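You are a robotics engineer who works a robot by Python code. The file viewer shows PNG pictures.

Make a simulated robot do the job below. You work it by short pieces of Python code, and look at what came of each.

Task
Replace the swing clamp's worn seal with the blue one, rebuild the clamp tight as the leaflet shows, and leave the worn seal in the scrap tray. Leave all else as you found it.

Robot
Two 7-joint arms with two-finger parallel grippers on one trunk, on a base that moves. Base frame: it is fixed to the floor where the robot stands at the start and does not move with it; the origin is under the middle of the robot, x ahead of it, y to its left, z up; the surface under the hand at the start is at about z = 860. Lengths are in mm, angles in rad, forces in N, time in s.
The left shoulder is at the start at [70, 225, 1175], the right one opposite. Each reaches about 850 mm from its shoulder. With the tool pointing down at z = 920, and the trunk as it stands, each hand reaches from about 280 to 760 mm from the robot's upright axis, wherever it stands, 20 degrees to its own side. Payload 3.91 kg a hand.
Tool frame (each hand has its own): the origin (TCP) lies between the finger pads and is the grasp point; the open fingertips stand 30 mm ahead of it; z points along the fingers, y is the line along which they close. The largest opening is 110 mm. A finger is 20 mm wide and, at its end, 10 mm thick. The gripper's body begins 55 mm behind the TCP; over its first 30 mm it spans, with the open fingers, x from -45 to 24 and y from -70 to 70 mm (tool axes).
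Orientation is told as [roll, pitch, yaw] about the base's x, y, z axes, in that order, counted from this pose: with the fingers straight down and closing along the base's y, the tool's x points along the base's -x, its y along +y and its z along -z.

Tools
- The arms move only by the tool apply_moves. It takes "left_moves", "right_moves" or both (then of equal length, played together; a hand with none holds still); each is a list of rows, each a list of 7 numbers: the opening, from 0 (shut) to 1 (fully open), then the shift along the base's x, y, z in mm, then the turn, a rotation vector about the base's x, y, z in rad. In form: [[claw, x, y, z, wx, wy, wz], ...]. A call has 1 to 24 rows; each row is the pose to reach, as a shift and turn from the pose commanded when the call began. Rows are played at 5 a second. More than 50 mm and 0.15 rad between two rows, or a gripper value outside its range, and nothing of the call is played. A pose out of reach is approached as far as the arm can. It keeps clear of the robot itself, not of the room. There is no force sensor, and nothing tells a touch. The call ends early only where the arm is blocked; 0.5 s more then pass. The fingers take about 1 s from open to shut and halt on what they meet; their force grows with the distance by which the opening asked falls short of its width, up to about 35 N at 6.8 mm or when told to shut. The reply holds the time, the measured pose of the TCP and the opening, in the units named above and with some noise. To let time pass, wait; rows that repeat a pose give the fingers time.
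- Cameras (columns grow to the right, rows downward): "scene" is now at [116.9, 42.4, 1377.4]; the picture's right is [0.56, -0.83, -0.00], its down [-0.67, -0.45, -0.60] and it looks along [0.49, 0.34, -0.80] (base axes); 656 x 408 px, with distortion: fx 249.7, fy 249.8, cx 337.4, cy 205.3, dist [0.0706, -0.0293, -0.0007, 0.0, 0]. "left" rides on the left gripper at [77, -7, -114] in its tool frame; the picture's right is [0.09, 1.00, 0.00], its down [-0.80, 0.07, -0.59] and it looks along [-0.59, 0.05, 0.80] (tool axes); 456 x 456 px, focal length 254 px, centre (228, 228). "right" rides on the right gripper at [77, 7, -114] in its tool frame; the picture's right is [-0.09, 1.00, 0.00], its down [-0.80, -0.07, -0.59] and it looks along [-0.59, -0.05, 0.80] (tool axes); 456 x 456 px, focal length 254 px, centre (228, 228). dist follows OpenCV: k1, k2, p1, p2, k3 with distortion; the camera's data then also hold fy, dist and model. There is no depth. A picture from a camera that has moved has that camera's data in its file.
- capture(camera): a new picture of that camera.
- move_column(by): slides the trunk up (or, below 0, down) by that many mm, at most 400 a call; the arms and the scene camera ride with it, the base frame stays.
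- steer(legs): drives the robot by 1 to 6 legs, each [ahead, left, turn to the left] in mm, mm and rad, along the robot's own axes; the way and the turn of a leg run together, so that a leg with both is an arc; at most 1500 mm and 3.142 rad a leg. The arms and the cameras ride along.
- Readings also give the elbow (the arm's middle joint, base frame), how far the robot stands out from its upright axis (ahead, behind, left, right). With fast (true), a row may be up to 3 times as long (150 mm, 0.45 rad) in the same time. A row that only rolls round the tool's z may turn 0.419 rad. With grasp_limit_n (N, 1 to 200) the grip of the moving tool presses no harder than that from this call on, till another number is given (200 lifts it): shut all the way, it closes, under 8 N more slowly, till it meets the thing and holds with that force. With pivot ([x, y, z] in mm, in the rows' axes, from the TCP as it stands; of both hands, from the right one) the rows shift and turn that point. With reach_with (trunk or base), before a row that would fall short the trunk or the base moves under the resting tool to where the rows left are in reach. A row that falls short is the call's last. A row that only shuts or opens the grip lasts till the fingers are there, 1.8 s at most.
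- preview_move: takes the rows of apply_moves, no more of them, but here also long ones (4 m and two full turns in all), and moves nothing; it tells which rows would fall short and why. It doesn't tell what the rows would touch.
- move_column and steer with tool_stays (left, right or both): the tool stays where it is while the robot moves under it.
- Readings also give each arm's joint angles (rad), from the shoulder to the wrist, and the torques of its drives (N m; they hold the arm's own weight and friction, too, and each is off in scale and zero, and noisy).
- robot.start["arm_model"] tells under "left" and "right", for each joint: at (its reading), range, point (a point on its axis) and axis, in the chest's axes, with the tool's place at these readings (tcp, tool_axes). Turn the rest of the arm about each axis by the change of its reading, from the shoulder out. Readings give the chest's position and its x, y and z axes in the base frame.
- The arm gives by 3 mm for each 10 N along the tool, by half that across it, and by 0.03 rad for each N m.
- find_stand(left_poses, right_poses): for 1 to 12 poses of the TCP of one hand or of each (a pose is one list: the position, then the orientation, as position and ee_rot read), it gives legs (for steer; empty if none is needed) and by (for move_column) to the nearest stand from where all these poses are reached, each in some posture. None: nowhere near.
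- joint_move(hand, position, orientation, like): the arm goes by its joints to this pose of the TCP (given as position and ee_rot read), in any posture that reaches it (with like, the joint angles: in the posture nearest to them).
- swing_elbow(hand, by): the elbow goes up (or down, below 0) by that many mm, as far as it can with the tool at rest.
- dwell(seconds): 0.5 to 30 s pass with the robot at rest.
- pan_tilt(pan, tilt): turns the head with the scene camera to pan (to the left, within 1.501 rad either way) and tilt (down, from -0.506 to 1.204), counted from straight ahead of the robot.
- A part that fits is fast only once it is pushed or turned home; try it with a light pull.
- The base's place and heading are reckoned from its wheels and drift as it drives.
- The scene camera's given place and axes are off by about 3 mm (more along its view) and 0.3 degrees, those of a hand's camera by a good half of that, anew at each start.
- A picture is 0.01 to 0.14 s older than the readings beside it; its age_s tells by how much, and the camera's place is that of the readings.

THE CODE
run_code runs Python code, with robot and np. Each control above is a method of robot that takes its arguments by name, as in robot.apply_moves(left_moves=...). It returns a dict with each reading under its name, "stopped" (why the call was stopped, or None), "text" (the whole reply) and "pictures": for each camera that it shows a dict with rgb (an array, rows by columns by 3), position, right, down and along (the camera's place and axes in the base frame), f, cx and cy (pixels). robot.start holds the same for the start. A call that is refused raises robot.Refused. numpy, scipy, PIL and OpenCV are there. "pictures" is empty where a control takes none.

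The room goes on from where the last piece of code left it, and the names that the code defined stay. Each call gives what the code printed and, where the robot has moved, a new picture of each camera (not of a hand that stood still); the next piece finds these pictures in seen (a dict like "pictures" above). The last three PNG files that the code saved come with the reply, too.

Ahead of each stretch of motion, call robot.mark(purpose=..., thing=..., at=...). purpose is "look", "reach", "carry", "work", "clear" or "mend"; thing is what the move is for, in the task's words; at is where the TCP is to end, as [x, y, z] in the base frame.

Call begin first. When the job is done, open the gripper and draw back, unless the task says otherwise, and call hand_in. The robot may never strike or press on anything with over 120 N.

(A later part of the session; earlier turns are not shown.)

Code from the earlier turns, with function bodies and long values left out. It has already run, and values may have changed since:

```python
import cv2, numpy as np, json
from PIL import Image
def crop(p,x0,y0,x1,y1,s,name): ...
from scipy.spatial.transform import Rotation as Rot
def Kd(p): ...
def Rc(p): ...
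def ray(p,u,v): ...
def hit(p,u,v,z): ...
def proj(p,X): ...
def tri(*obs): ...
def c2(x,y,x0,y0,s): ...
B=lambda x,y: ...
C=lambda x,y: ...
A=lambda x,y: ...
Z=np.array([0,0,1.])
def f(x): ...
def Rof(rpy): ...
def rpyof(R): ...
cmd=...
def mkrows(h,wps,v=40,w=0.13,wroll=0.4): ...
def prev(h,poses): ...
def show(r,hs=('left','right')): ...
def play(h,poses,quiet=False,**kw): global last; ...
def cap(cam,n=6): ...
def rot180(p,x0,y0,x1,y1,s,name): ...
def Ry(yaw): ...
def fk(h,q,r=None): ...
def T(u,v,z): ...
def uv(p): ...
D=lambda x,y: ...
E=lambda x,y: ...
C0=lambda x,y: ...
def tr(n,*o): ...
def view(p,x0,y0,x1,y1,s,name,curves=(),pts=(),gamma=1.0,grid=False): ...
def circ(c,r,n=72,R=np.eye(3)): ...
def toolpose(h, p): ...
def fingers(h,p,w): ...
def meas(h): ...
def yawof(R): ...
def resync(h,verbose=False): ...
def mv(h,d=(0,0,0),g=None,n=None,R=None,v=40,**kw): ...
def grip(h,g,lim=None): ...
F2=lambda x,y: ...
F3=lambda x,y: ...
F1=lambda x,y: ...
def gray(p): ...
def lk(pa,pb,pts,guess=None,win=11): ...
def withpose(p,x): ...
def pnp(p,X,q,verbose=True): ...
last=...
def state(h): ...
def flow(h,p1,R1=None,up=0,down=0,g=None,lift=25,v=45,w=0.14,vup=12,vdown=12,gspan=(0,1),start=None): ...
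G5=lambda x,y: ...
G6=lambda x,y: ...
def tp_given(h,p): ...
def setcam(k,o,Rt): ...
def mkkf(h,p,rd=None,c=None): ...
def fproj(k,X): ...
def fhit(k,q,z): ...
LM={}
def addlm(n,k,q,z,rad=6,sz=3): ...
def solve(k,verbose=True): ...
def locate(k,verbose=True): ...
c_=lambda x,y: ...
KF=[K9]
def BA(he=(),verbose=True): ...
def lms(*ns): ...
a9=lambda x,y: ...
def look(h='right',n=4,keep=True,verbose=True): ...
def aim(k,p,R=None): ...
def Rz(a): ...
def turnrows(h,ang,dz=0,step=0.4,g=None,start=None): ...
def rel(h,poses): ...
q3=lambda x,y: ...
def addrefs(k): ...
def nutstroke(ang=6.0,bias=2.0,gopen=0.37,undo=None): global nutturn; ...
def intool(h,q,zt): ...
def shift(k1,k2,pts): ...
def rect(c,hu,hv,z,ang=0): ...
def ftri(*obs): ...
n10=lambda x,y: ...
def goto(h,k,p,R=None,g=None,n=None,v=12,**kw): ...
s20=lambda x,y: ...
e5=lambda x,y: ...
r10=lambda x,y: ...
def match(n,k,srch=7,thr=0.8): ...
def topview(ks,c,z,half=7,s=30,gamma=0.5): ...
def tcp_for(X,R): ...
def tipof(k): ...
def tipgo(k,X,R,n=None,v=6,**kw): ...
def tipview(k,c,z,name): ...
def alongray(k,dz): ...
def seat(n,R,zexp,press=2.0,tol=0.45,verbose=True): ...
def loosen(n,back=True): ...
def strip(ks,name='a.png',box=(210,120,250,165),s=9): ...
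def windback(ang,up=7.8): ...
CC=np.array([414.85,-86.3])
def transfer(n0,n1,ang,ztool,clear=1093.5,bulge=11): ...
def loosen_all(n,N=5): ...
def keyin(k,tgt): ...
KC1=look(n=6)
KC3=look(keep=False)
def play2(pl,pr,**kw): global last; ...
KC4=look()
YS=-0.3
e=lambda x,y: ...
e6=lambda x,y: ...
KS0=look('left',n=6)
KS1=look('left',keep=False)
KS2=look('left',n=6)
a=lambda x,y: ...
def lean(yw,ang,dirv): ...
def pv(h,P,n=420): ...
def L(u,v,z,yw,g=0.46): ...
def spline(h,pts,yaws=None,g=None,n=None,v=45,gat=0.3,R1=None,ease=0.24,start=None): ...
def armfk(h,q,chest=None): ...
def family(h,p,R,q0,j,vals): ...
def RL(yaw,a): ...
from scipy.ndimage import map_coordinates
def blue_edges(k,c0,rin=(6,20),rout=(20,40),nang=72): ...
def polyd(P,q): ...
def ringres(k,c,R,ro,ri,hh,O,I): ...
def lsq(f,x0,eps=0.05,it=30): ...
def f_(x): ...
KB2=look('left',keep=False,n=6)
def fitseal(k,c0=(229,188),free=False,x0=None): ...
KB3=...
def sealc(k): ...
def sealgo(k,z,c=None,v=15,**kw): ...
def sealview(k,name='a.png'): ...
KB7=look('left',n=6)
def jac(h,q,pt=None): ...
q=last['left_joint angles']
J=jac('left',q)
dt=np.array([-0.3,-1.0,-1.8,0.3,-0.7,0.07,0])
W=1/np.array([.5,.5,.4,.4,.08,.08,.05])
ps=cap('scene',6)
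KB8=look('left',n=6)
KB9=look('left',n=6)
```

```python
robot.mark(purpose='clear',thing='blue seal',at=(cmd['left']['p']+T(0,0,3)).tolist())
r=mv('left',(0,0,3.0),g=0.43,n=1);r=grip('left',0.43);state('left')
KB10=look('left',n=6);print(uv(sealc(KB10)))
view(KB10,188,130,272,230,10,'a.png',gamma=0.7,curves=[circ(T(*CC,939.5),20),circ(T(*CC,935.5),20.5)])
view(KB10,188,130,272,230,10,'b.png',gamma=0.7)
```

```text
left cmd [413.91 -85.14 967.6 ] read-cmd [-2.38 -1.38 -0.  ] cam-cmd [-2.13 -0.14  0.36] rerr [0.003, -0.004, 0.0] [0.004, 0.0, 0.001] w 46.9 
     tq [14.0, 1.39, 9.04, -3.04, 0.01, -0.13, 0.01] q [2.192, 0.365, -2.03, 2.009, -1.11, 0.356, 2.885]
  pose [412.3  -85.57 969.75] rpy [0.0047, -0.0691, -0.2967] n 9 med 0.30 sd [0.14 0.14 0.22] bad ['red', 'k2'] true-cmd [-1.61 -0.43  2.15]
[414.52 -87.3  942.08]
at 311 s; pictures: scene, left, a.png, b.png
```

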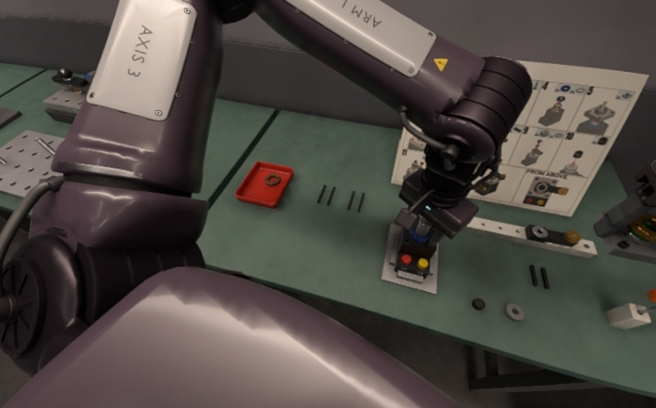

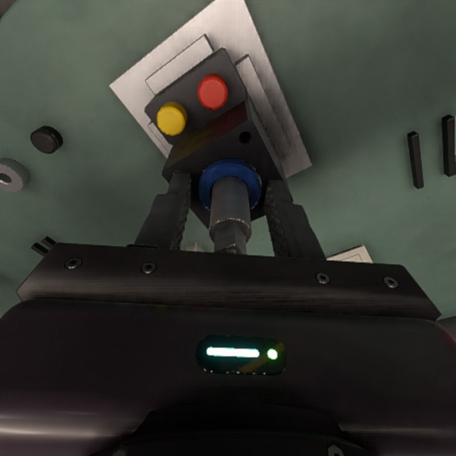

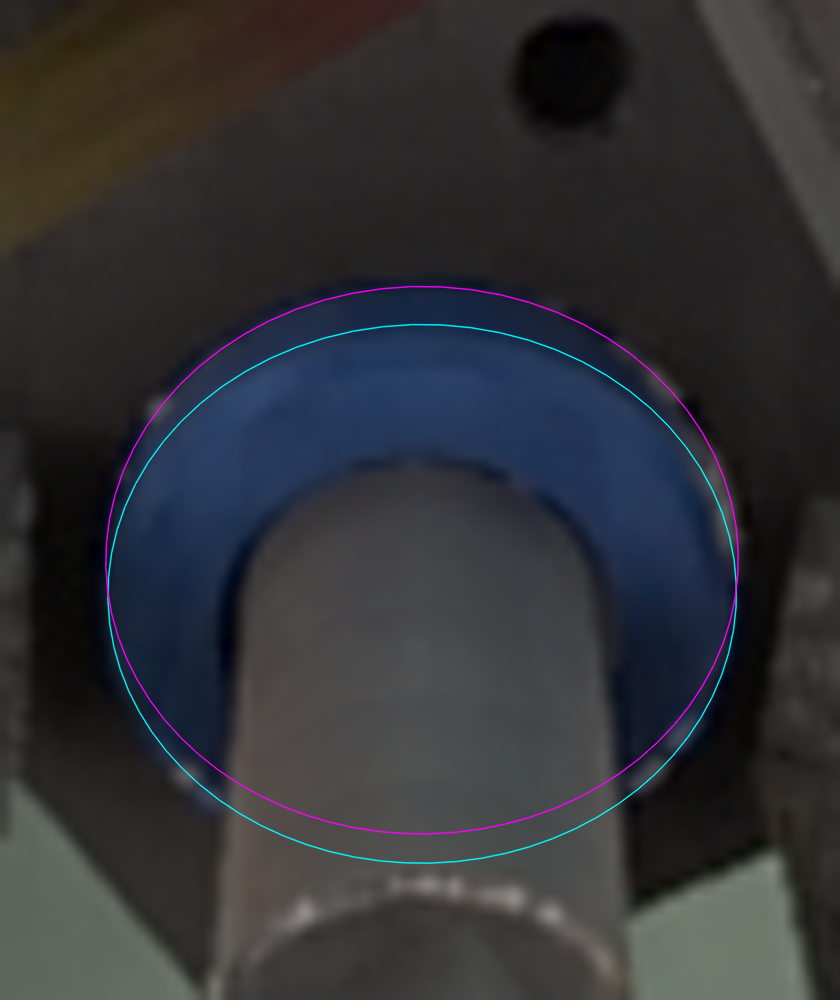

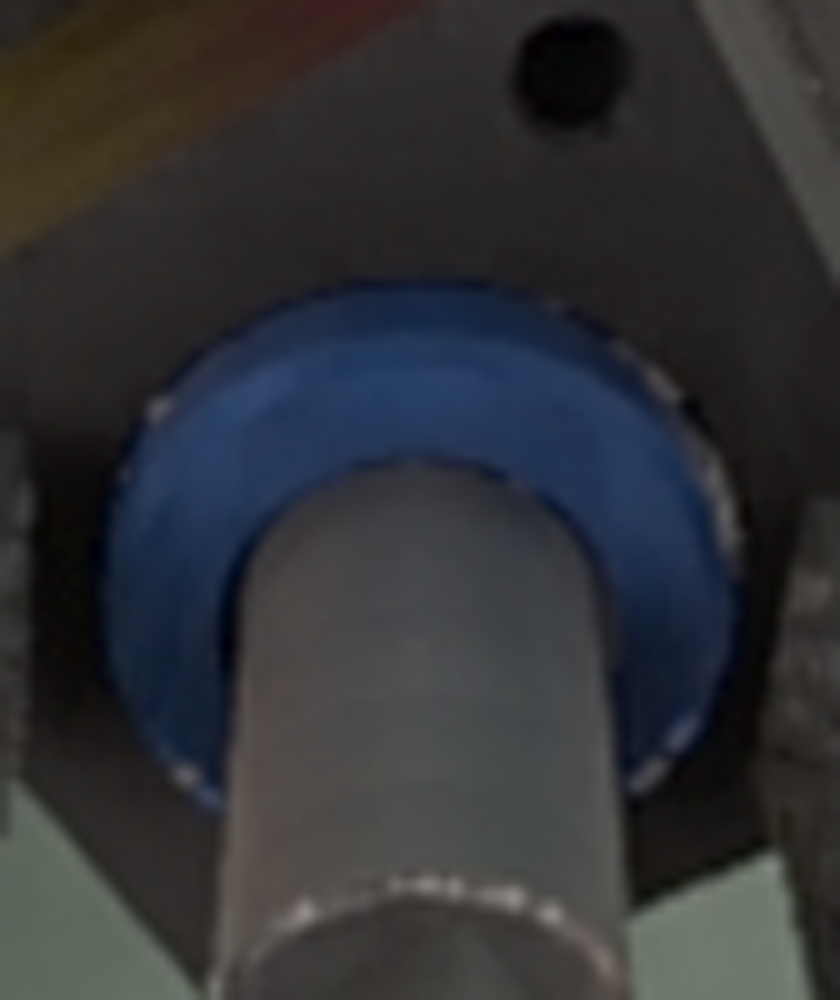

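```python
def raycyl(k,q,r,c=None):
    c=T(*(CC if c is None else c),0);d=np.r_[(np.array(q)-228)/k['f'],1]@np.array([k['right'],k['down'],k['along']]);o=k['position']
    a=d[:2]@d[:2];b=2*(o-c)[:2]@d[:2];cc=(o-c)[:2]@(o-c)[:2]-r*r;t=(-b-np.sqrt(b*b-4*a*cc))/(2*a);return o+t*d
def prof(k,x,y0,y1):
    im=k['rgb'].astype(float);return np.arange(y0,y1),im[y0:y1,x-2:x+3].mean(1)
for nm,k,x in(('worn',KS0,229),('blue',KB10,230),('blue held',KB9,229)):
    ys,pr=prof(k,x,154,181);print(nm)
    for y,c in zip(ys,pr): print('  ',y,np.round(c).astype(int).tolist(),round(raycyl(k,(x,y),20)[2],1),round(raycyl(k,(x,y),11.3)[2],1))
```

```text
worn
   154 [22, 20, 19] 928.2 904.7
   155 [23, 21, 20] 929.9 906.7
   156 [22, 19, 18] 931.6 908.6
   157 [14, 9, 6] 933.2 910.5
   158 [24, 17, 12] 934.8 912.4
   159 [26, 18, 10] 936.4 914.2
   160 [29, 18, 8] 938.0 916.0
   161 [42, 29, 16] 939.5 917.8
   162 [54, 38, 23] 941.1 919.6
   163 [56, 38, 21] 942.6 921.3
   164 [55, 38, 21] 944.0 923.0
   165 [52, 36, 20] 945.5 924.7
   166 [50, 35, 20] 946.9 926.3
   167 [49, 34, 20] 948.3 927.9
   168 [49, 35, 21] 949.7 929.5
   169 [48, 34, 21] 951.1 931.1
   170 [46, 32, 21] 952.4 932.6
   171 [45, 32, 21] 953.7 934.1
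   172 [44, 32, 22] 955.0 935.6
   173 [38, 28, 19] 956.3 937.1
   174 [21, 14, 9] 957.6 938.6
   175 [35, 30, 26] 958.8 940.0
   176 [36, 32, 28] 960.0 941.4
   177 [36, 32, 29] 961.2 942.8
   178 [38, 34, 31] 962.4 944.2
   179 [41, 37, 34] 963.6 945.5
   180 [43, 39, 35] 964.7 946.8
blue
   154 [16, 14, 15] 928.6 909.4
   155 [17, 15, 16] 930.1 911.0
   156 [15, 14, 16] 931.5 912.6
   157 [12, 13, 19] 932.9 914.2
   158 [6, 10, 22] 934.2 915.7
   159 [9, 17, 34] 935.6 917.3
   160 [9, 18, 38] 936.9 918.8
   161 [8, 18, 40] 938.3 920.3
   162 [8, 20, 42] 939.6 921.7
   163 [13, 26, 52] 940.9 923.2
   164 [15, 30, 57] 942.1 924.6
   165 [14, 30, 58] 943.4 926.0
   166 [15, 30, 61] 944.6 927.4
   167 [19, 36, 68] 945.8 928.8
   168 [19, 35, 68] 947.0 930.2
   169 [18, 34, 67] 948.2 931.5
   170 [18, 34, 66] 949.4 932.8
   171 [17, 32, 63] 950.6 934.2
   172 [17, 31, 61] 951.7 935.5
   173 [17, 30, 58] 952.9 936.7
   174 [16, 27, 52] 954.0 938.0
   175 [15, 22, 41] 955.1 939.2
   176 [19, 22, 33] 956.2 940.5
   177 [26, 27, 32] 957.3 941.7
   178 [28, 28, 32] 958.3 942.9
   179 [30, 30, 33] 959.4 944.1
   180 [32, 32, 36] 960.4 945.3
blue held
   154 [16, 14, 15] 926.7 907.5
   155 [16, 14, 14] 928.1 909.1
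   156 [15, 13, 13] 929.5 910.7
   157 [15, 13, 14] 930.9 912.3
   158 [11, 11, 15] 932.3 913.8
   159 [4, 8, 18] 933.7 915.4
   160 [9, 17, 35] 935.0 916.9
   161 [7, 18, 40] 936.4 918.4
   162 [6, 18, 42] 937.7 919.9
   163 [6, 19, 43] 939.0 921.4
   164 [6, 21, 48] 940.3 922.8
   165 [16, 32, 62] 941.5 924.2
   166 [18, 35, 67] 942.8 925.6
   167 [17, 34, 66] 944.0 927.0
   168 [18, 34, 66] 945.2 928.4
   169 [20, 34, 64] 946.4 929.7
   170 [20, 33, 62] 947.6 931.1
   171 [19, 32, 61] 948.8 932.4
   172 [19, 32, 60] 949.9 933.7
   173 [18, 32, 59] 951.1 935.0
   174 [18, 31, 59] 952.2 936.3
   175 [18, 30, 57] 953.3 937.5
   176 [18, 28, 51] 954.4 938.8
   177 [16, 23, 39] 955.5 940.0
   178 [22, 25, 34] 956.6 941.2
   179 [26, 27, 31] 957.7 942.4
   180 [28, 28, 31] 958.7 943.6
at 311 s; pictures: none, as the robot has not moved
```

```python
pc,Rcm=aim(KB10,T(CC[0],CC[1],977.2),Ry(YS))
robot.mark(purpose='work',thing='blue seal',at=T(CC[0],CC[1],972).tolist())
r=play('left',mkrows('left',[dict(p=pc,R=Rcm,n=2)]),quiet=True)
r=grip('left',0.25);state('left')
KB11=look('left',n=6)
view(KB11,178,130,282,230,9,'a.png',gamma=0.7)
```

```text
left cmd [416.46 -85.87 975.05] read-cmd [-2.28 -1.85  0.95] cam-cmd [-1.9  -1.84 -0.03] rerr [-0.004, 0.003, -0.002] [-0.001, 0.004, -0.004] w 27.0 
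     tq [14.49, 0.67, 9.67, -3.11, -0.11, 0.01, 0.01] q [2.19, 0.349, -2.028, 1.943, -1.14, 0.457, 2.826]
  pose [414.8  -86.   977.13] rpy [-0.0046, 0.0036, -0.3045] n 14 med 0.23 sd [0.11 0.1  0.15] bad ['oBL'] true-cmd [-1.66 -0.13  2.08]
at 313 s; pictures: scene, left, a.png
```

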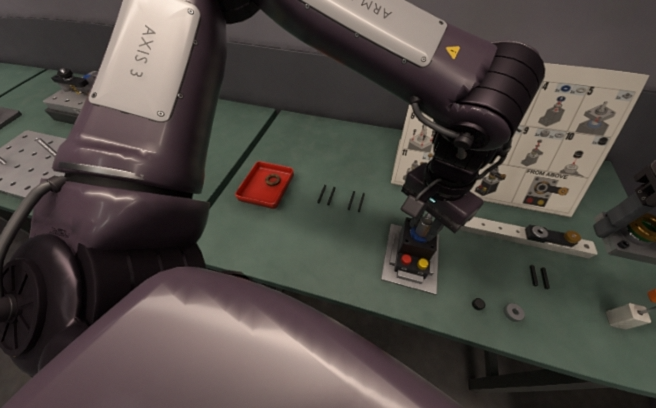

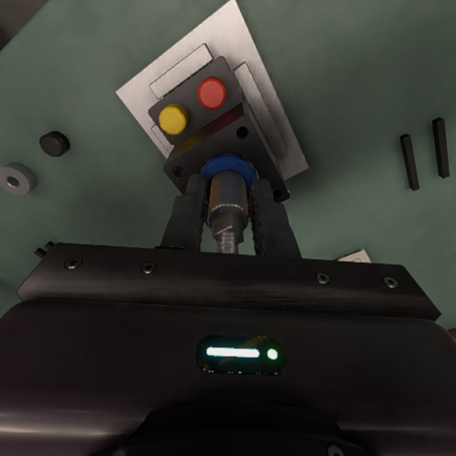

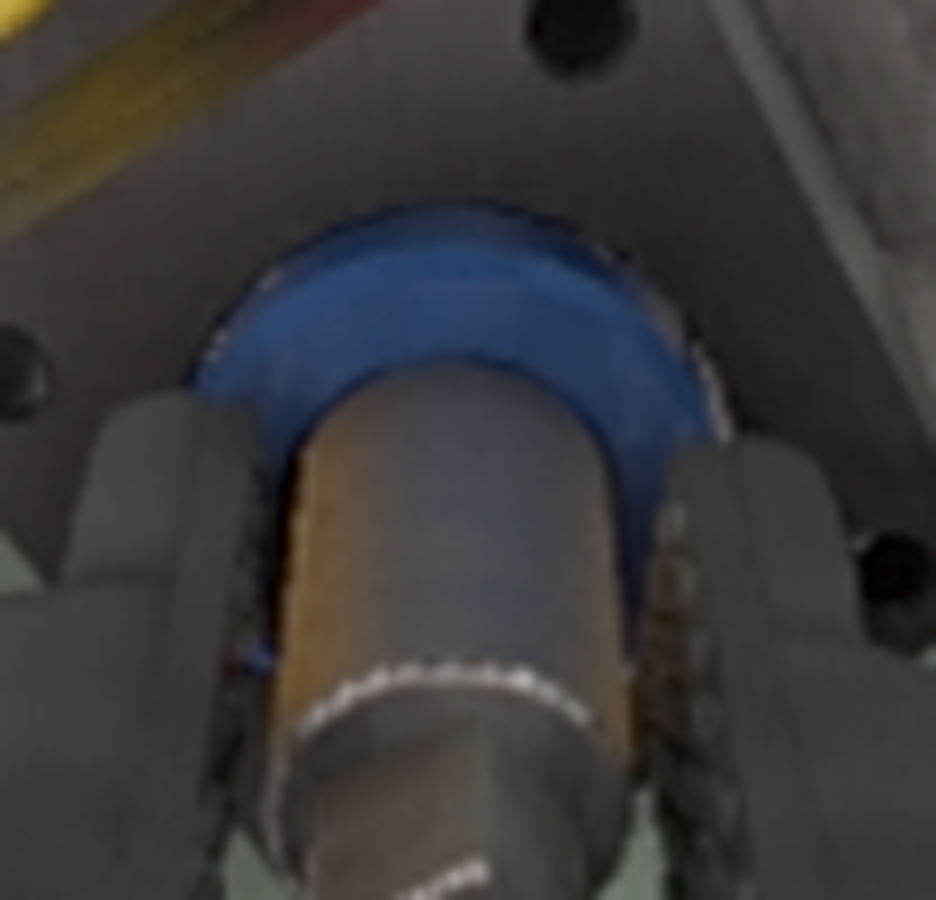

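```python
def sealz(k):
    x=int(round(proj(k,T(*CC,939))[0][0]));im=k['rgb'].astype(float)
    y0=int(proj(k,[raycyl(k,(x,170),11.3)*[1,1,0]+[0,0,939]])[0][1])
    ys=np.arange(y0-20,y0+6);pr=im[ys[0]:ys[-1]+1,x-2:x+3].mean(1);b=pr[:,2]-pr[:,0]
    pl=np.median(b[-14:-8]);yy=np.linspace(ys[0],ys[-1],300);bb=np.interp(yy,ys,b)
    yi=yy[np.nonzero(bb>pl*0.55)[0][-1]]
    g=pr[:,1];gl=np.median(g[-14:-8]);gg=np.interp(yy,ys,g);yo=yy[np.nonzero((gg>gl*0.78)&(bb>pl*0.6))[0][0]]
    return round(raycyl(k,(x,yi),11.3)[2],2),round(raycyl(k,(x,yo),20)[2],2)
print(sealz(KB9),sealz(KB10),sealz(KB11))
r=mv('left',(0,0,-10.5),n=4);state('left')
KB12=look('left',n=6);print(sealz(KB12))
view(KB12,178,130,282,230,9,'a.png',gamma=0.7)
```

```text
(np.float64(939.98), np.float64(940.82)) (np.float64(939.12), np.float64(940.89)) (np.float64(938.95), np.float64(939.82))
left cmd [416.46 -85.87 964.55] read-cmd [-1.87 -0.94  7.55] cam-cmd [-1.44 -0.93  6.12] rerr [0.0, -0.008, -0.002] [0.001, -0.002, -0.003] w 27.0 
     tq [9.34, -1.2, 4.66, -0.78, 0.2, -0.33, -0.06] q [2.18, 0.344, -2.03, 1.941, -1.138, 0.44, 2.827]
  pose [414.55 -86.66 973.03] rpy [0.0002, -0.0027, -0.3027] n 14 med 0.43 sd [0.12 0.1  0.15] bad [] true-cmd [-1.91 -0.79  8.47]
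(np.float64(939.14), np.float64(939.5))
at 314 s; pictures: scene, left, a.png
```

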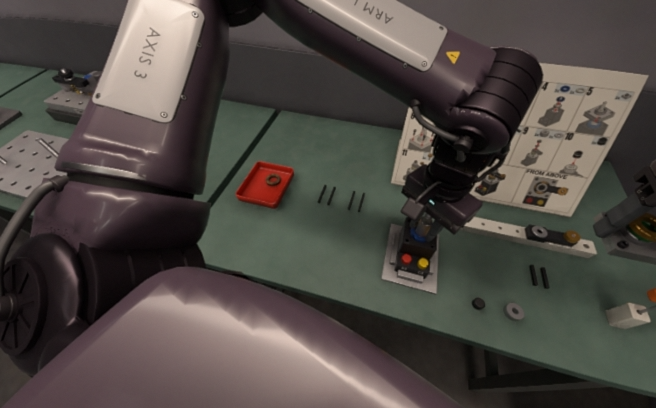

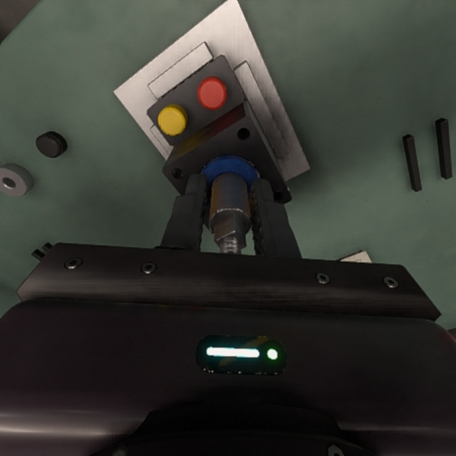

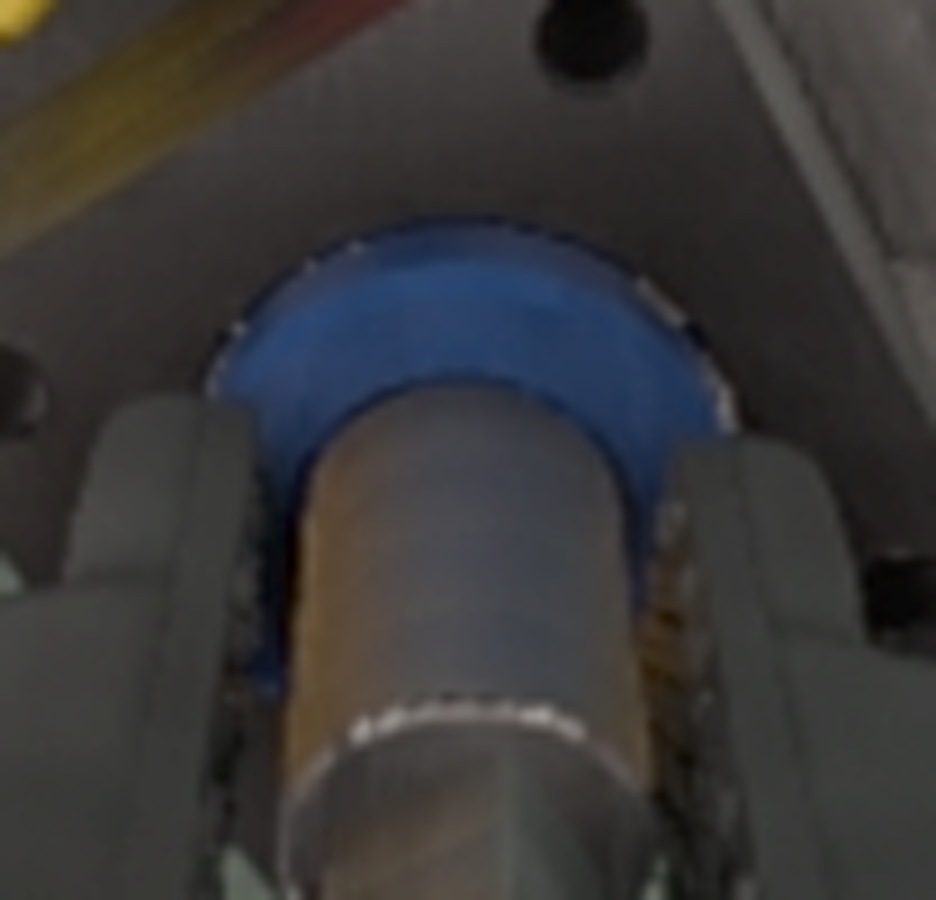

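```python
def side(k,r,name=None):
    # unwrap cylinder of radius r about the clamp axis: angle x height
    c=T(*CC,0);a0=np.arctan2(*(k['position']-c)[[1,0]]);A_=a0+np.linspace(-1.0,1.0,300);Zs=np.linspace(946,928,360)
    X=np.stack([c[0]+r*np.cos(A_)[None]+0*Zs[:,None],c[1]+r*np.sin(A_)[None]+0*Zs[:,None],Zs[:,None]+0*A_[None]],-1)
    q=proj(k,X.reshape(-1,3)).reshape(360,300,2).astype(np.float32)
    im=cv2.remap((255*(k['rgb']/255.)**0.5).astype(np.uint8),q[...,0],q[...,1],cv2.INTER_CUBIC)
    for z in(935.5,939.5): im[int((946-z)*20),::8]=(255,255,0)
    return im
lk_=[k for k in KF if k['h']=='left'];print([np.round(uv(k['o']),1).tolist() for k in lk_])
i0=[i for i,k in enumerate(lk_) if k is KS0][0]
ks=lk_[max(0,i0-2):i0+1]+[KB11,KB12]
Image.fromarray(np.vstack([np.hstack([side(k,20) for k in ks]),np.hstack([side(k,11.3) for k in ks])])).save('a.png')
```

```text
[[412.5, -86.2, 1071.0], [416.5, -86.4, 1021.2], [416.0, -85.7, 973.8], [414.6, -86.1, 969.5], [413.2, -84.2, 1069.2], [412.8, -85.6, 1065.9], [412.4, -85.3, 1029.5], [413.9, -84.4, 1017.1], [412.0, -84.5, 1006.5], [412.5, -83.3, 973.8], [412.3, -84.7, 970.7], [411.9, -84.8, 969.3], [412.3, -85.6, 969.7], [414.8, -86.0, 977.1], [414.5, -86.7, 973.0]]
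at 314 s; pictures: a.png
```

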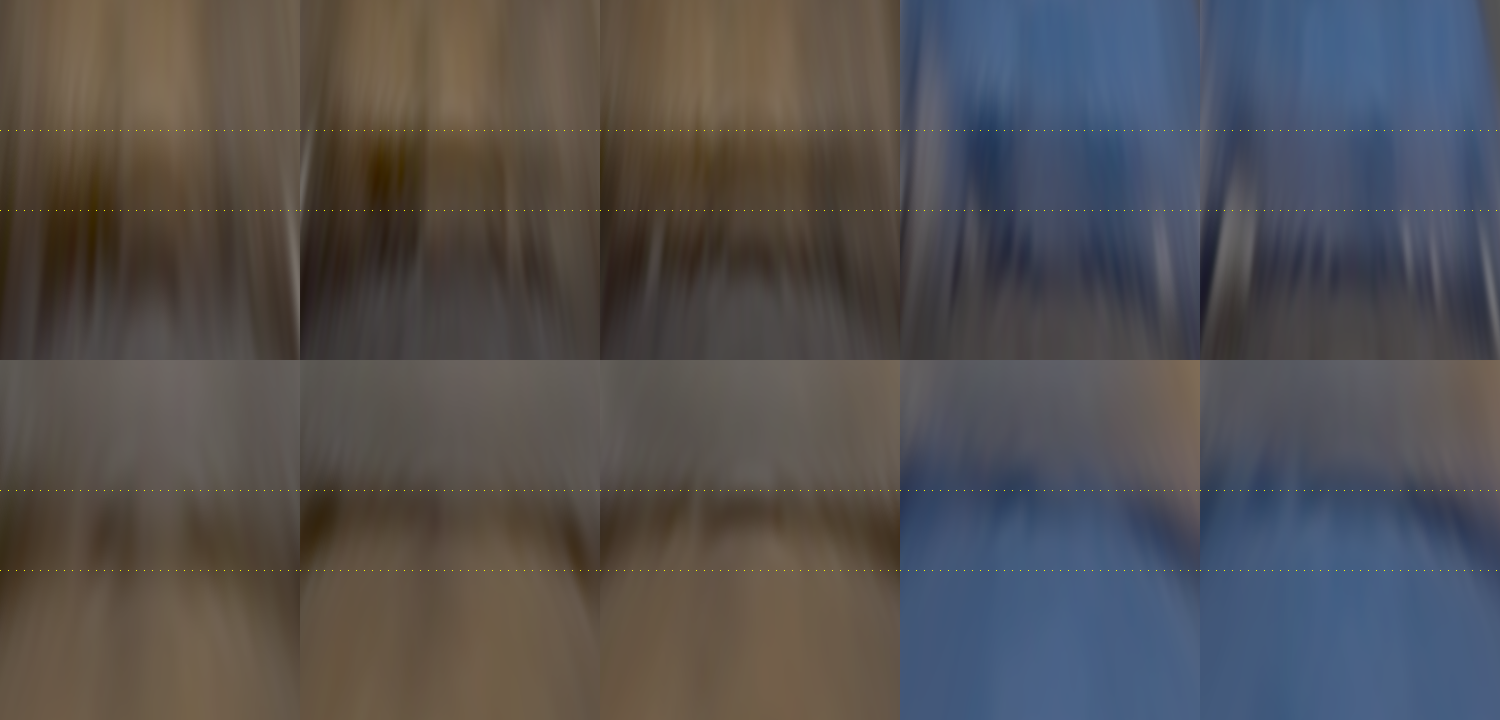

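```python
def edges2(k,c0,chan,rin=(9,22),rout=(24,36),nang=72):
    im=cv2.GaussianBlur(k['rgb'].astype(np.float32),(0,0),0.5);f=chan(im);O=[];I=[]
    for a in np.linspace(0,2*np.pi,nang,endpoint=False):
        d=np.array([np.cos(a),np.sin(a)])
        for (r0,r1),out,sg in((rin,I,-1),(rout,O,1)):
            rr=np.arange(r0,r1,0.1);pts=np.array(c0)+rr[:,None]*d
            v_=map_coordinates(f,[pts[:,1],pts[:,0]],order=3);g=np.gradient(v_)*sg*10;j=np.argmax(g)
            if g[j]>6 and 3<j<len(g)-3: out.append(pts[j])
    return np.array(O),np.array(I)
ims=[]
for nm,k,c0_,Rs in(('worn',KS2,(229,187),KS2['Rt']@KS0['Rt'].T),('blue',KB3,(229,189),KB3['Rt']@KB2['Rt'].T)):
    O,I=edges2(k,c0_,lambda im:im[...,1])
    def f_(x): return ringres(k,T(x[0],x[1],x[2]),Rs,20,x[3],x[4],O,I)
    x,e_=lsq(f_,[*uv(k['o']+k['Rt'][:,2]*29),11,7]);c=T(*x[:3]);print(nm,x,e_,len(O),len(I),k['Rt'].T@(c-k['o']))
    view(k,190,150,268,226,9,'t.png',curves=[circ(c,20,R=Rs),circ(c-Z*x[4],20,R=Rs),circ(c,x[3],R=Rs),circ(c-Z*x[4],x[3],R=Rs)],gamma=0.5)
    view(k,190,150,268,226,9,'t2.png',gamma=0.5)
    ims.append(np.vstack([np.array(Image.open('t.png')),np.array(Image.open('t2.png'))]))
Image.fromarray(np.hstack(ims)).save('a.png')
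import os;os.remove('t.png');os.remove('t2.png')
```

```text
worn [ 414.16  -84.87 1037.5    11.51    6.68] 0.11455701212607022 65 68 [-1.07 -0.05 31.73]
blue [ 415.86  -88.02 1035.95   11.45    6.22] 0.11765591965963887 66 60 [-1.91 -0.21 30.13]
at 314 s; pictures: a.png
```

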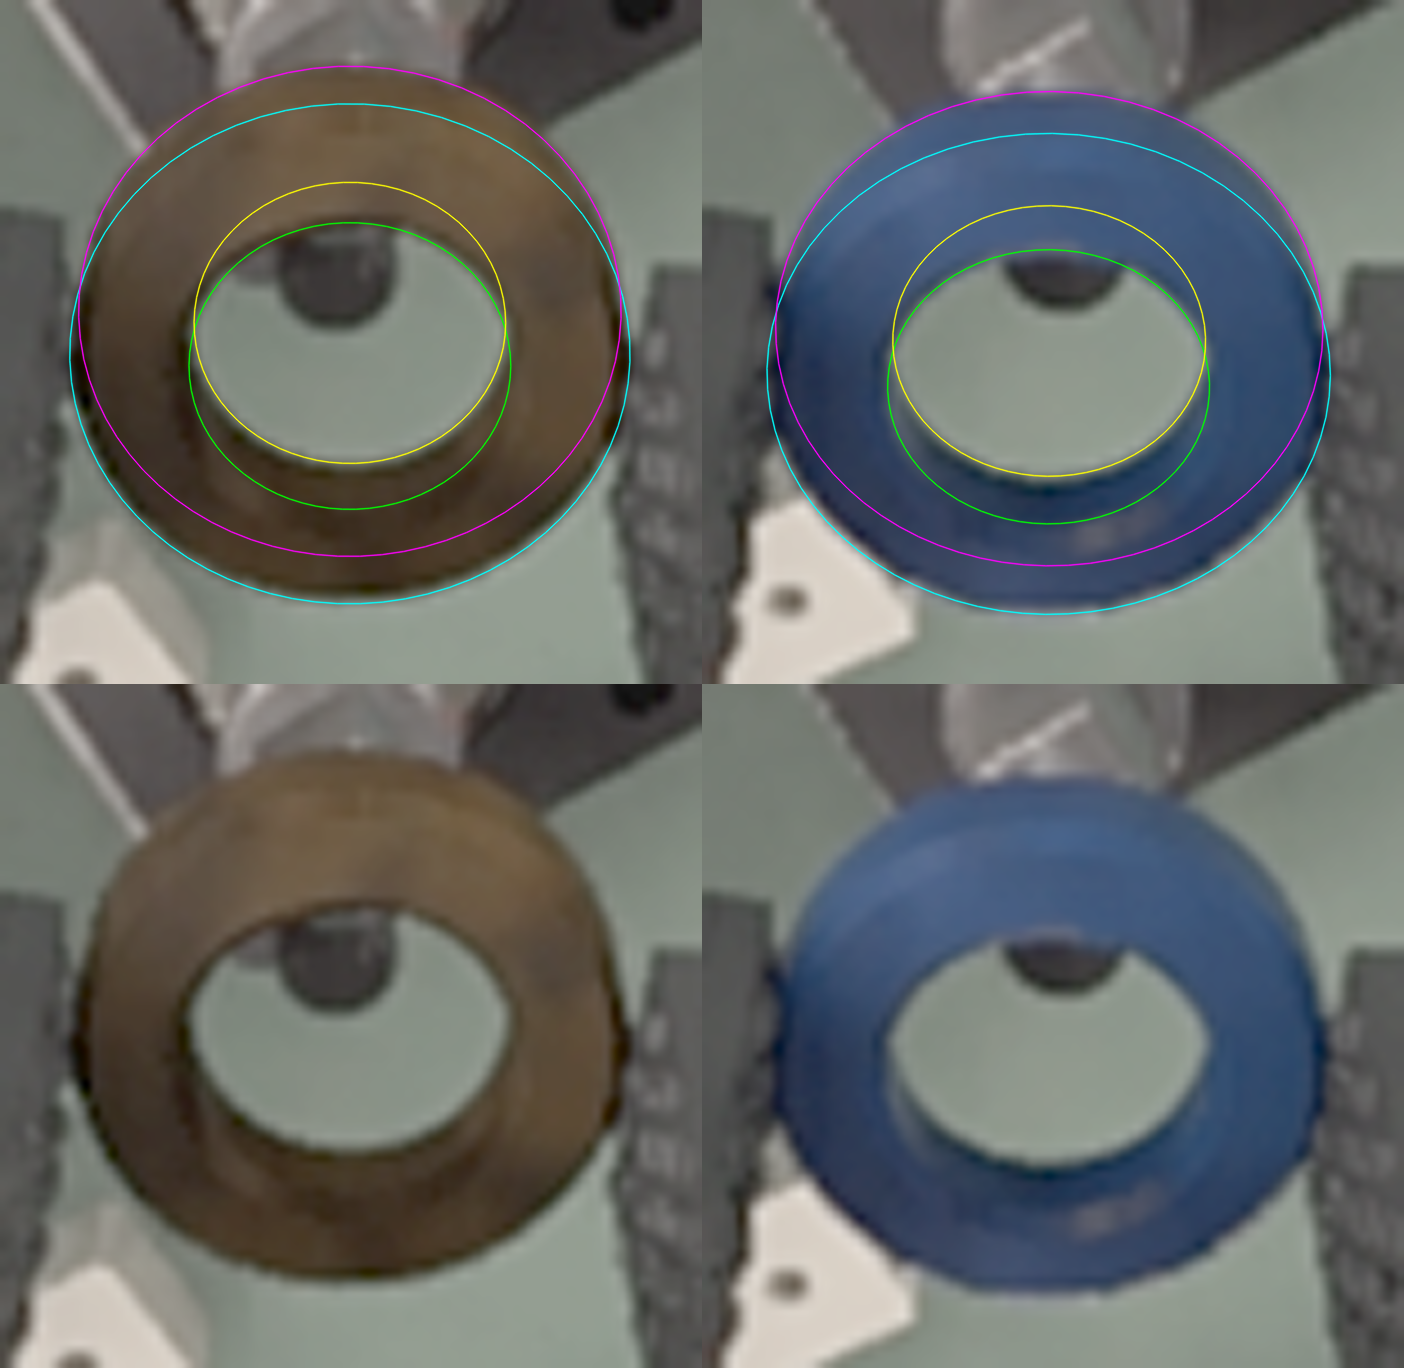

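```python
r=mv('left',(0.2,0.4,-6),n=3);state('left')
KB13=look('left',n=6);print(sealz(KB13))
ks=[KS0,KB11,KB12,KB13]
Image.fromarray(np.vstack([np.hstack([side(k,20) for k in ks]),np.hstack([side(k,11.3) for k in ks])])).save('b.png')
view(KB13,178,130,282,230,9,'a.png',gamma=0.7)
```

```text
left cmd [416.66 -85.47 958.55] read-cmd [-1.97 -1.68 13.45] cam-cmd [-1.51 -1.7  12.  ] rerr [0.001, -0.007, -0.002] [0.002, -0.003, -0.003] w 27.0 
     tq [5.1, -1.24, -0.45, -0.75, 0.54, -0.94, -0.14] q [2.176, 0.34, -2.032, 1.934, -1.138, 0.438, 2.826]
  pose [414.73 -87.01 972.87] rpy [0.0013, -0.0033, -0.3027] n 14 med 0.25 sd [0.11 0.1  0.15] bad [] true-cmd [-1.94 -1.54 14.31]
(np.float64(939.66), np.float64(940.64))
at 315 s; pictures: scene, b.png, a.png
```

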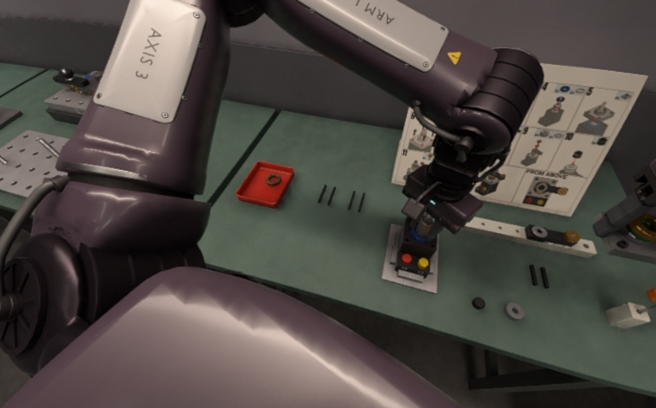

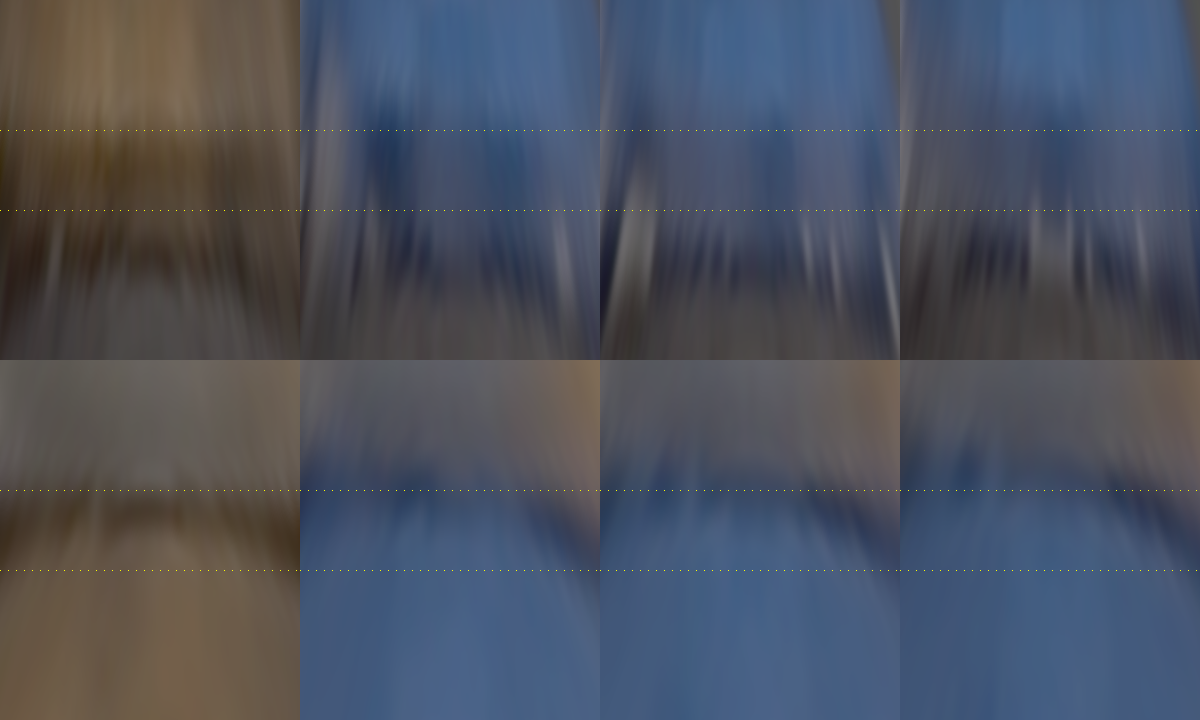

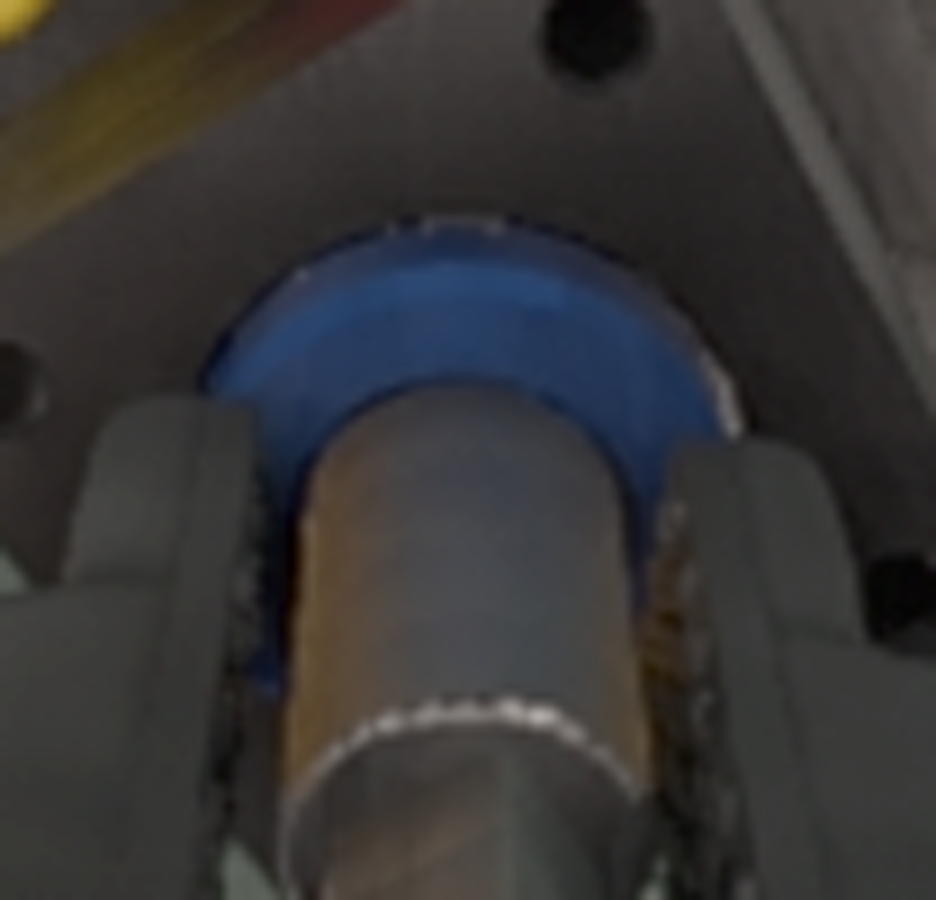

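```python
pr_=cap('right',6)
ims=[]
for k in(KC1,KC3,KC4,pr_):
    view(k,140,100,320,260,4,'t.png',gamma=0.6);ims.append(np.array(Image.open('t.png')))
Image.fromarray(np.vstack([np.hstack(ims[:2]),np.hstack(ims[2:])])).save('a.png');os.remove('t.png')
Image.fromarray(KC4['rgb']).resize((912,912),Image.BICUBIC).save('b.png')
for n in('oFL','oFR','oBL','oBR'): print(n,uv(LM[n]['X']) if 'X' in LM[n] else LM[n].keys())
```

```text
oFL [390.7  -62.46 935.3 ]
oFR [ 390.83 -110.84  935.3 ]
oBL [438.48 -61.89 935.3 ]
oBR [ 438.82 -110.44  935.3 ]
at 315 s; pictures: a.png, b.png
```

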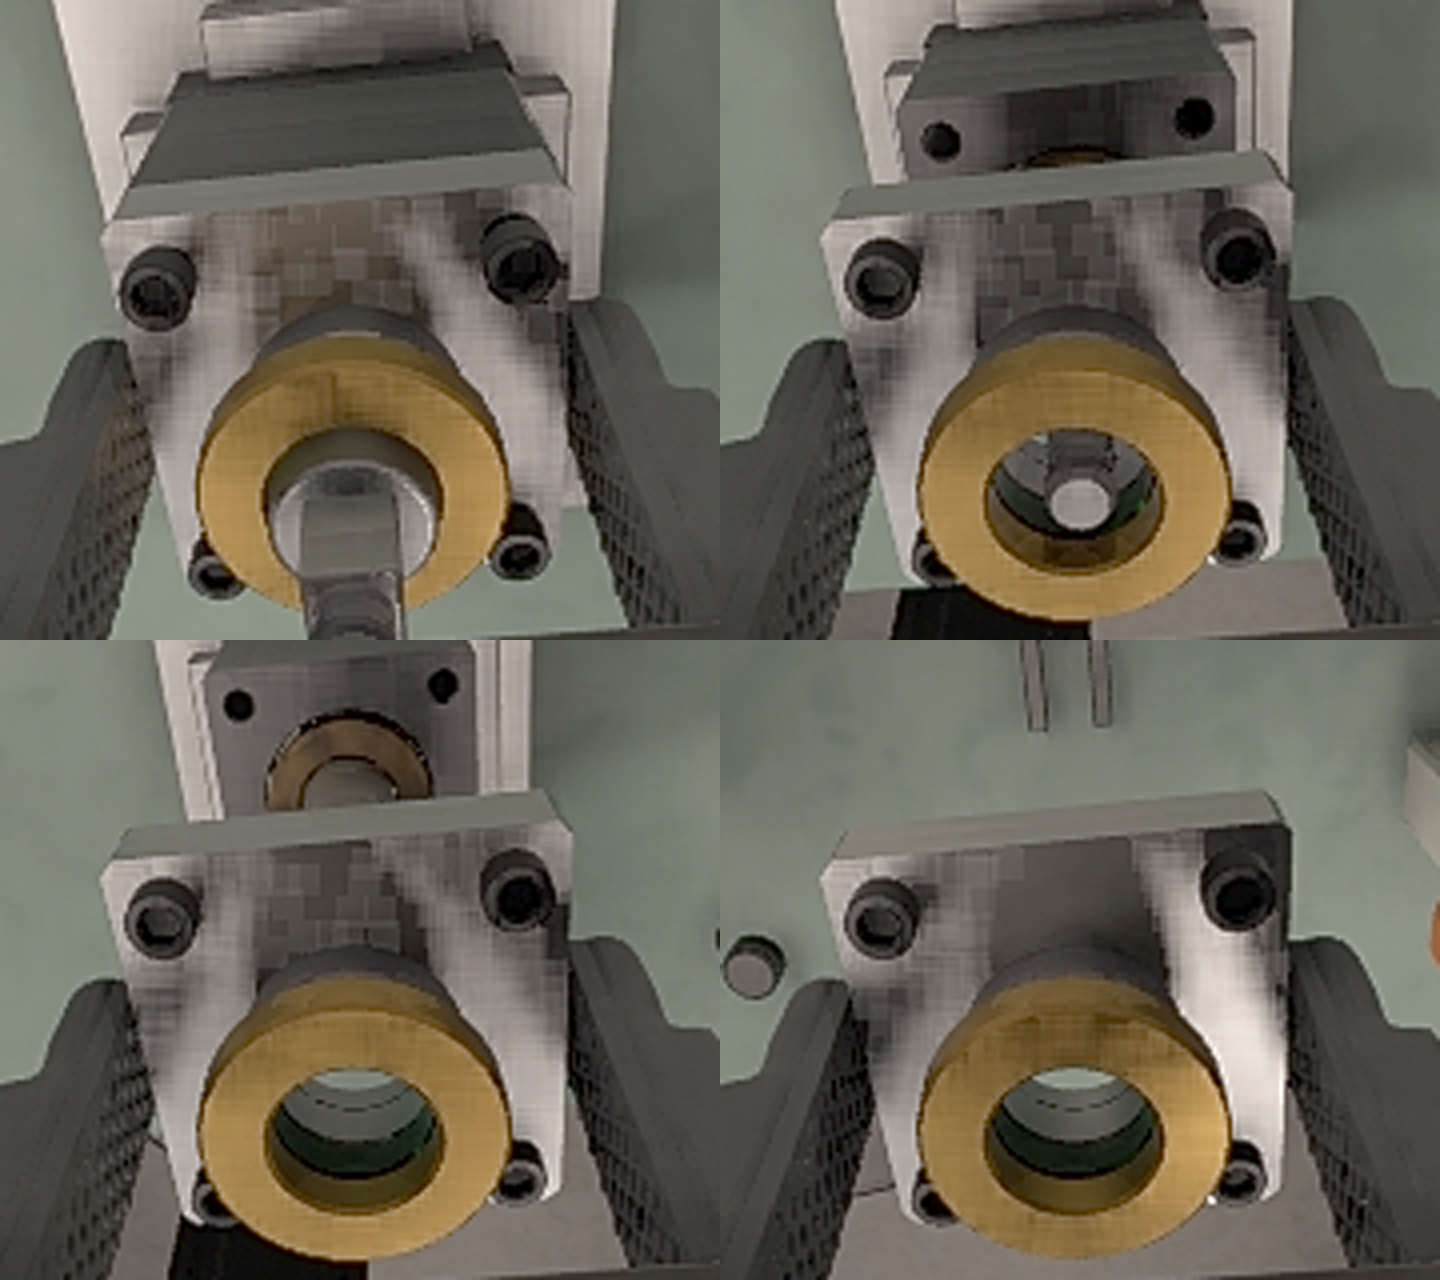

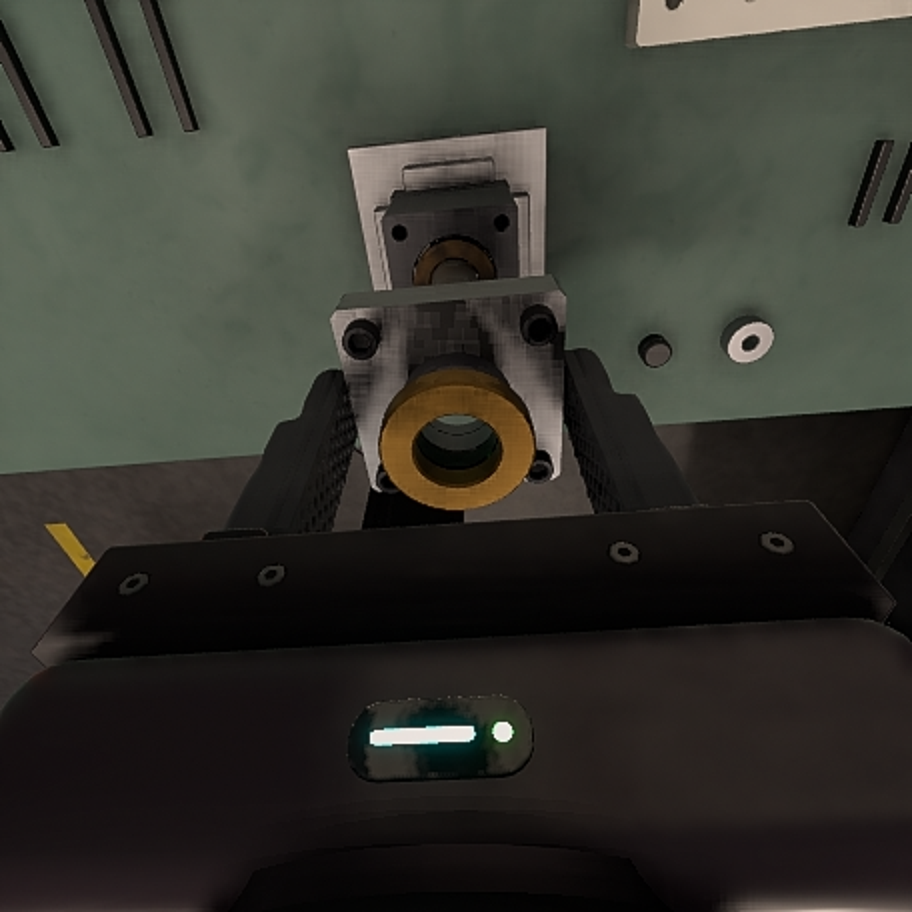

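```python
c0=cmd['left'];p0=c0['p']
PL=[(p0+T(0,0,10),c0['R'],0.25),(p0+T(0,-0.4,24),c0['R'],0.25),(p0+T(0,-0.4,50),c0['R'],0.4),(p0+T(0,-0.4,80),c0['R'],0.4),(p0+T(0,0,104),c0['R'],0.4)]
st=dict(p=PL[-1][0],R=c0['R'],g=0.4)
PL+=spline('left',[(425,-55,1075),(480,50,1070),(560,165,1030)],R1=Ry(-0.1),start=st)
print([np.round(uv(p)).tolist() for p,R,g in PL]);t_=pv('left',PL);print(t_)
c1=cmd['right'];pc,Rcm=aim(KC4,T(415.24,-86.18,1076),KC1['Rt']);print(uv(pc),uv(KC4['cmd'][0]))
PR=[(c1['p'],c1['R'],c1['g'])]*8+flow('right',pc,R1=Rcm,lift=5)
print([np.round(uv(p)).tolist() for p,R,g in PR]);t2=pv('right',PR);print(t2)
```

```text
[[417.0, -85.0, 969.0], [417.0, -86.0, 983.0], [417.0, -86.0, 1009.0], [417.0, -86.0, 1039.0], [417.0, -85.0, 1063.0], [423.0, -62.0, 1074.0], [432.0, -36.0, 1075.0], [448.0, -5.0, 1074.0], [468.0, 30.0, 1072.0], [489.0, 64.0, 1068.0], [509.0, 96.0, 1061.0], [528.0, 123.0, 1050.0], [545.0, 146.0, 1040.0], [560.0, 165.0, 1030.0]]
every row is in reach
[ 413.54  -84.34 1073.98] [ 413.87  -85.11 1076.7 ]
[[405.0, -335.0, 1085.0], [405.0, -335.0, 1085.0], [405.0, -335.0, 1085.0], [405.0, -335.0, 1085.0], [405.0, -335.0, 1085.0], [405.0, -335.0, 1085.0], [405.0, -335.0, 1085.0], [405.0, -335.0, 1085.0], [406.0, -310.0, 1087.0], [407.0, -282.0, 1088.0], [408.0, -247.0, 1088.0], [409.0, -209.0, 1087.0], [411.0, -170.0, 1086.0], [412.0, -136.0, 1084.0], [413.0, -107.0, 1081.0], [414.0, -84.0, 1074.0]]
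right hand would fall short: row 13, 14, 15, 16 (row 13: the arm would meet the other arm; short by 11.0 mm and 0.0 rad; the last pose is in reach with the trunk moved by -250.0 mm; with reach_with the robot looks for a place from which the rows are in reach)
at 315 s; pictures: scene
```

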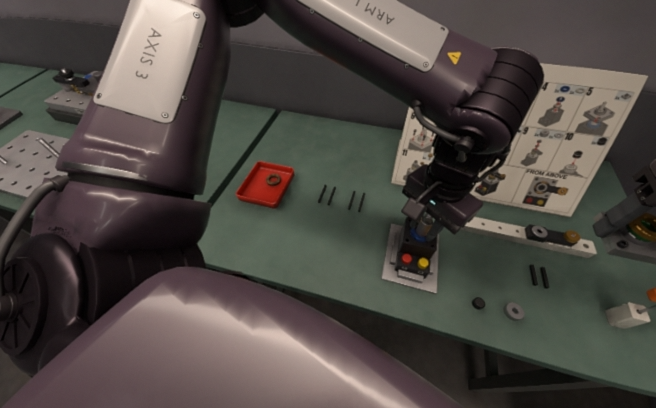

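```python
n=max(len(PL),len(PR));A_=PL+[PL[-1]]*(n-len(PL))
r=robot.preview_move(left_moves=rel('left',A_),right_moves=rel('right',PR));print(r['text'])
if 'every row' in r['text']:
    robot.mark(purpose='clear',thing='blue seal',at=PL[-1][0].tolist())
    r=play('left',PL[:7],quiet=True) if False else None
    robot.mark(purpose='carry',thing='cover',at=T(415.2,-86.2,971).tolist())
    r=play2(PL,PR);state('right')
    KD0=look('right',n=6)
    ims=[]
    for k in(KC4,KD0):
        view(k,188,90,268,155,10,'t.png',gamma=0.6,curves=[circ(T(*CC,939.2),20)]);ims.append(np.array(Image.open('t.png')))
    Image.fromarray(np.hstack(ims)).save('a.png');os.remove('t.png')
```

```text
every row is in reach
right cmd [ 413.54  -84.34 1073.98] read-cmd [ 0.61 -2.21 -1.58] cam-cmd [-0.83 -0.75  0.95] rerr [-0.002, 0.003, 0.004] [0.001, 0.005, 0.003] w 64.0 
     tq [14.87, 5.69, 6.84, -6.17, 0.05, 0.03, 0.0] q [2.344, 0.065, -1.897, 1.655, -1.227, 0.742, -0.298]
  pose [ 414.47  -85.75 1074.26] rpy [-0.0008, -0.0012, -2.8189] n 11 med 0.11 sd [0.3  0.26 0.27] bad [] true-cmd [ 0.93 -1.41  0.29]
at 319 s; pictures: scene, right, left, a.png
```

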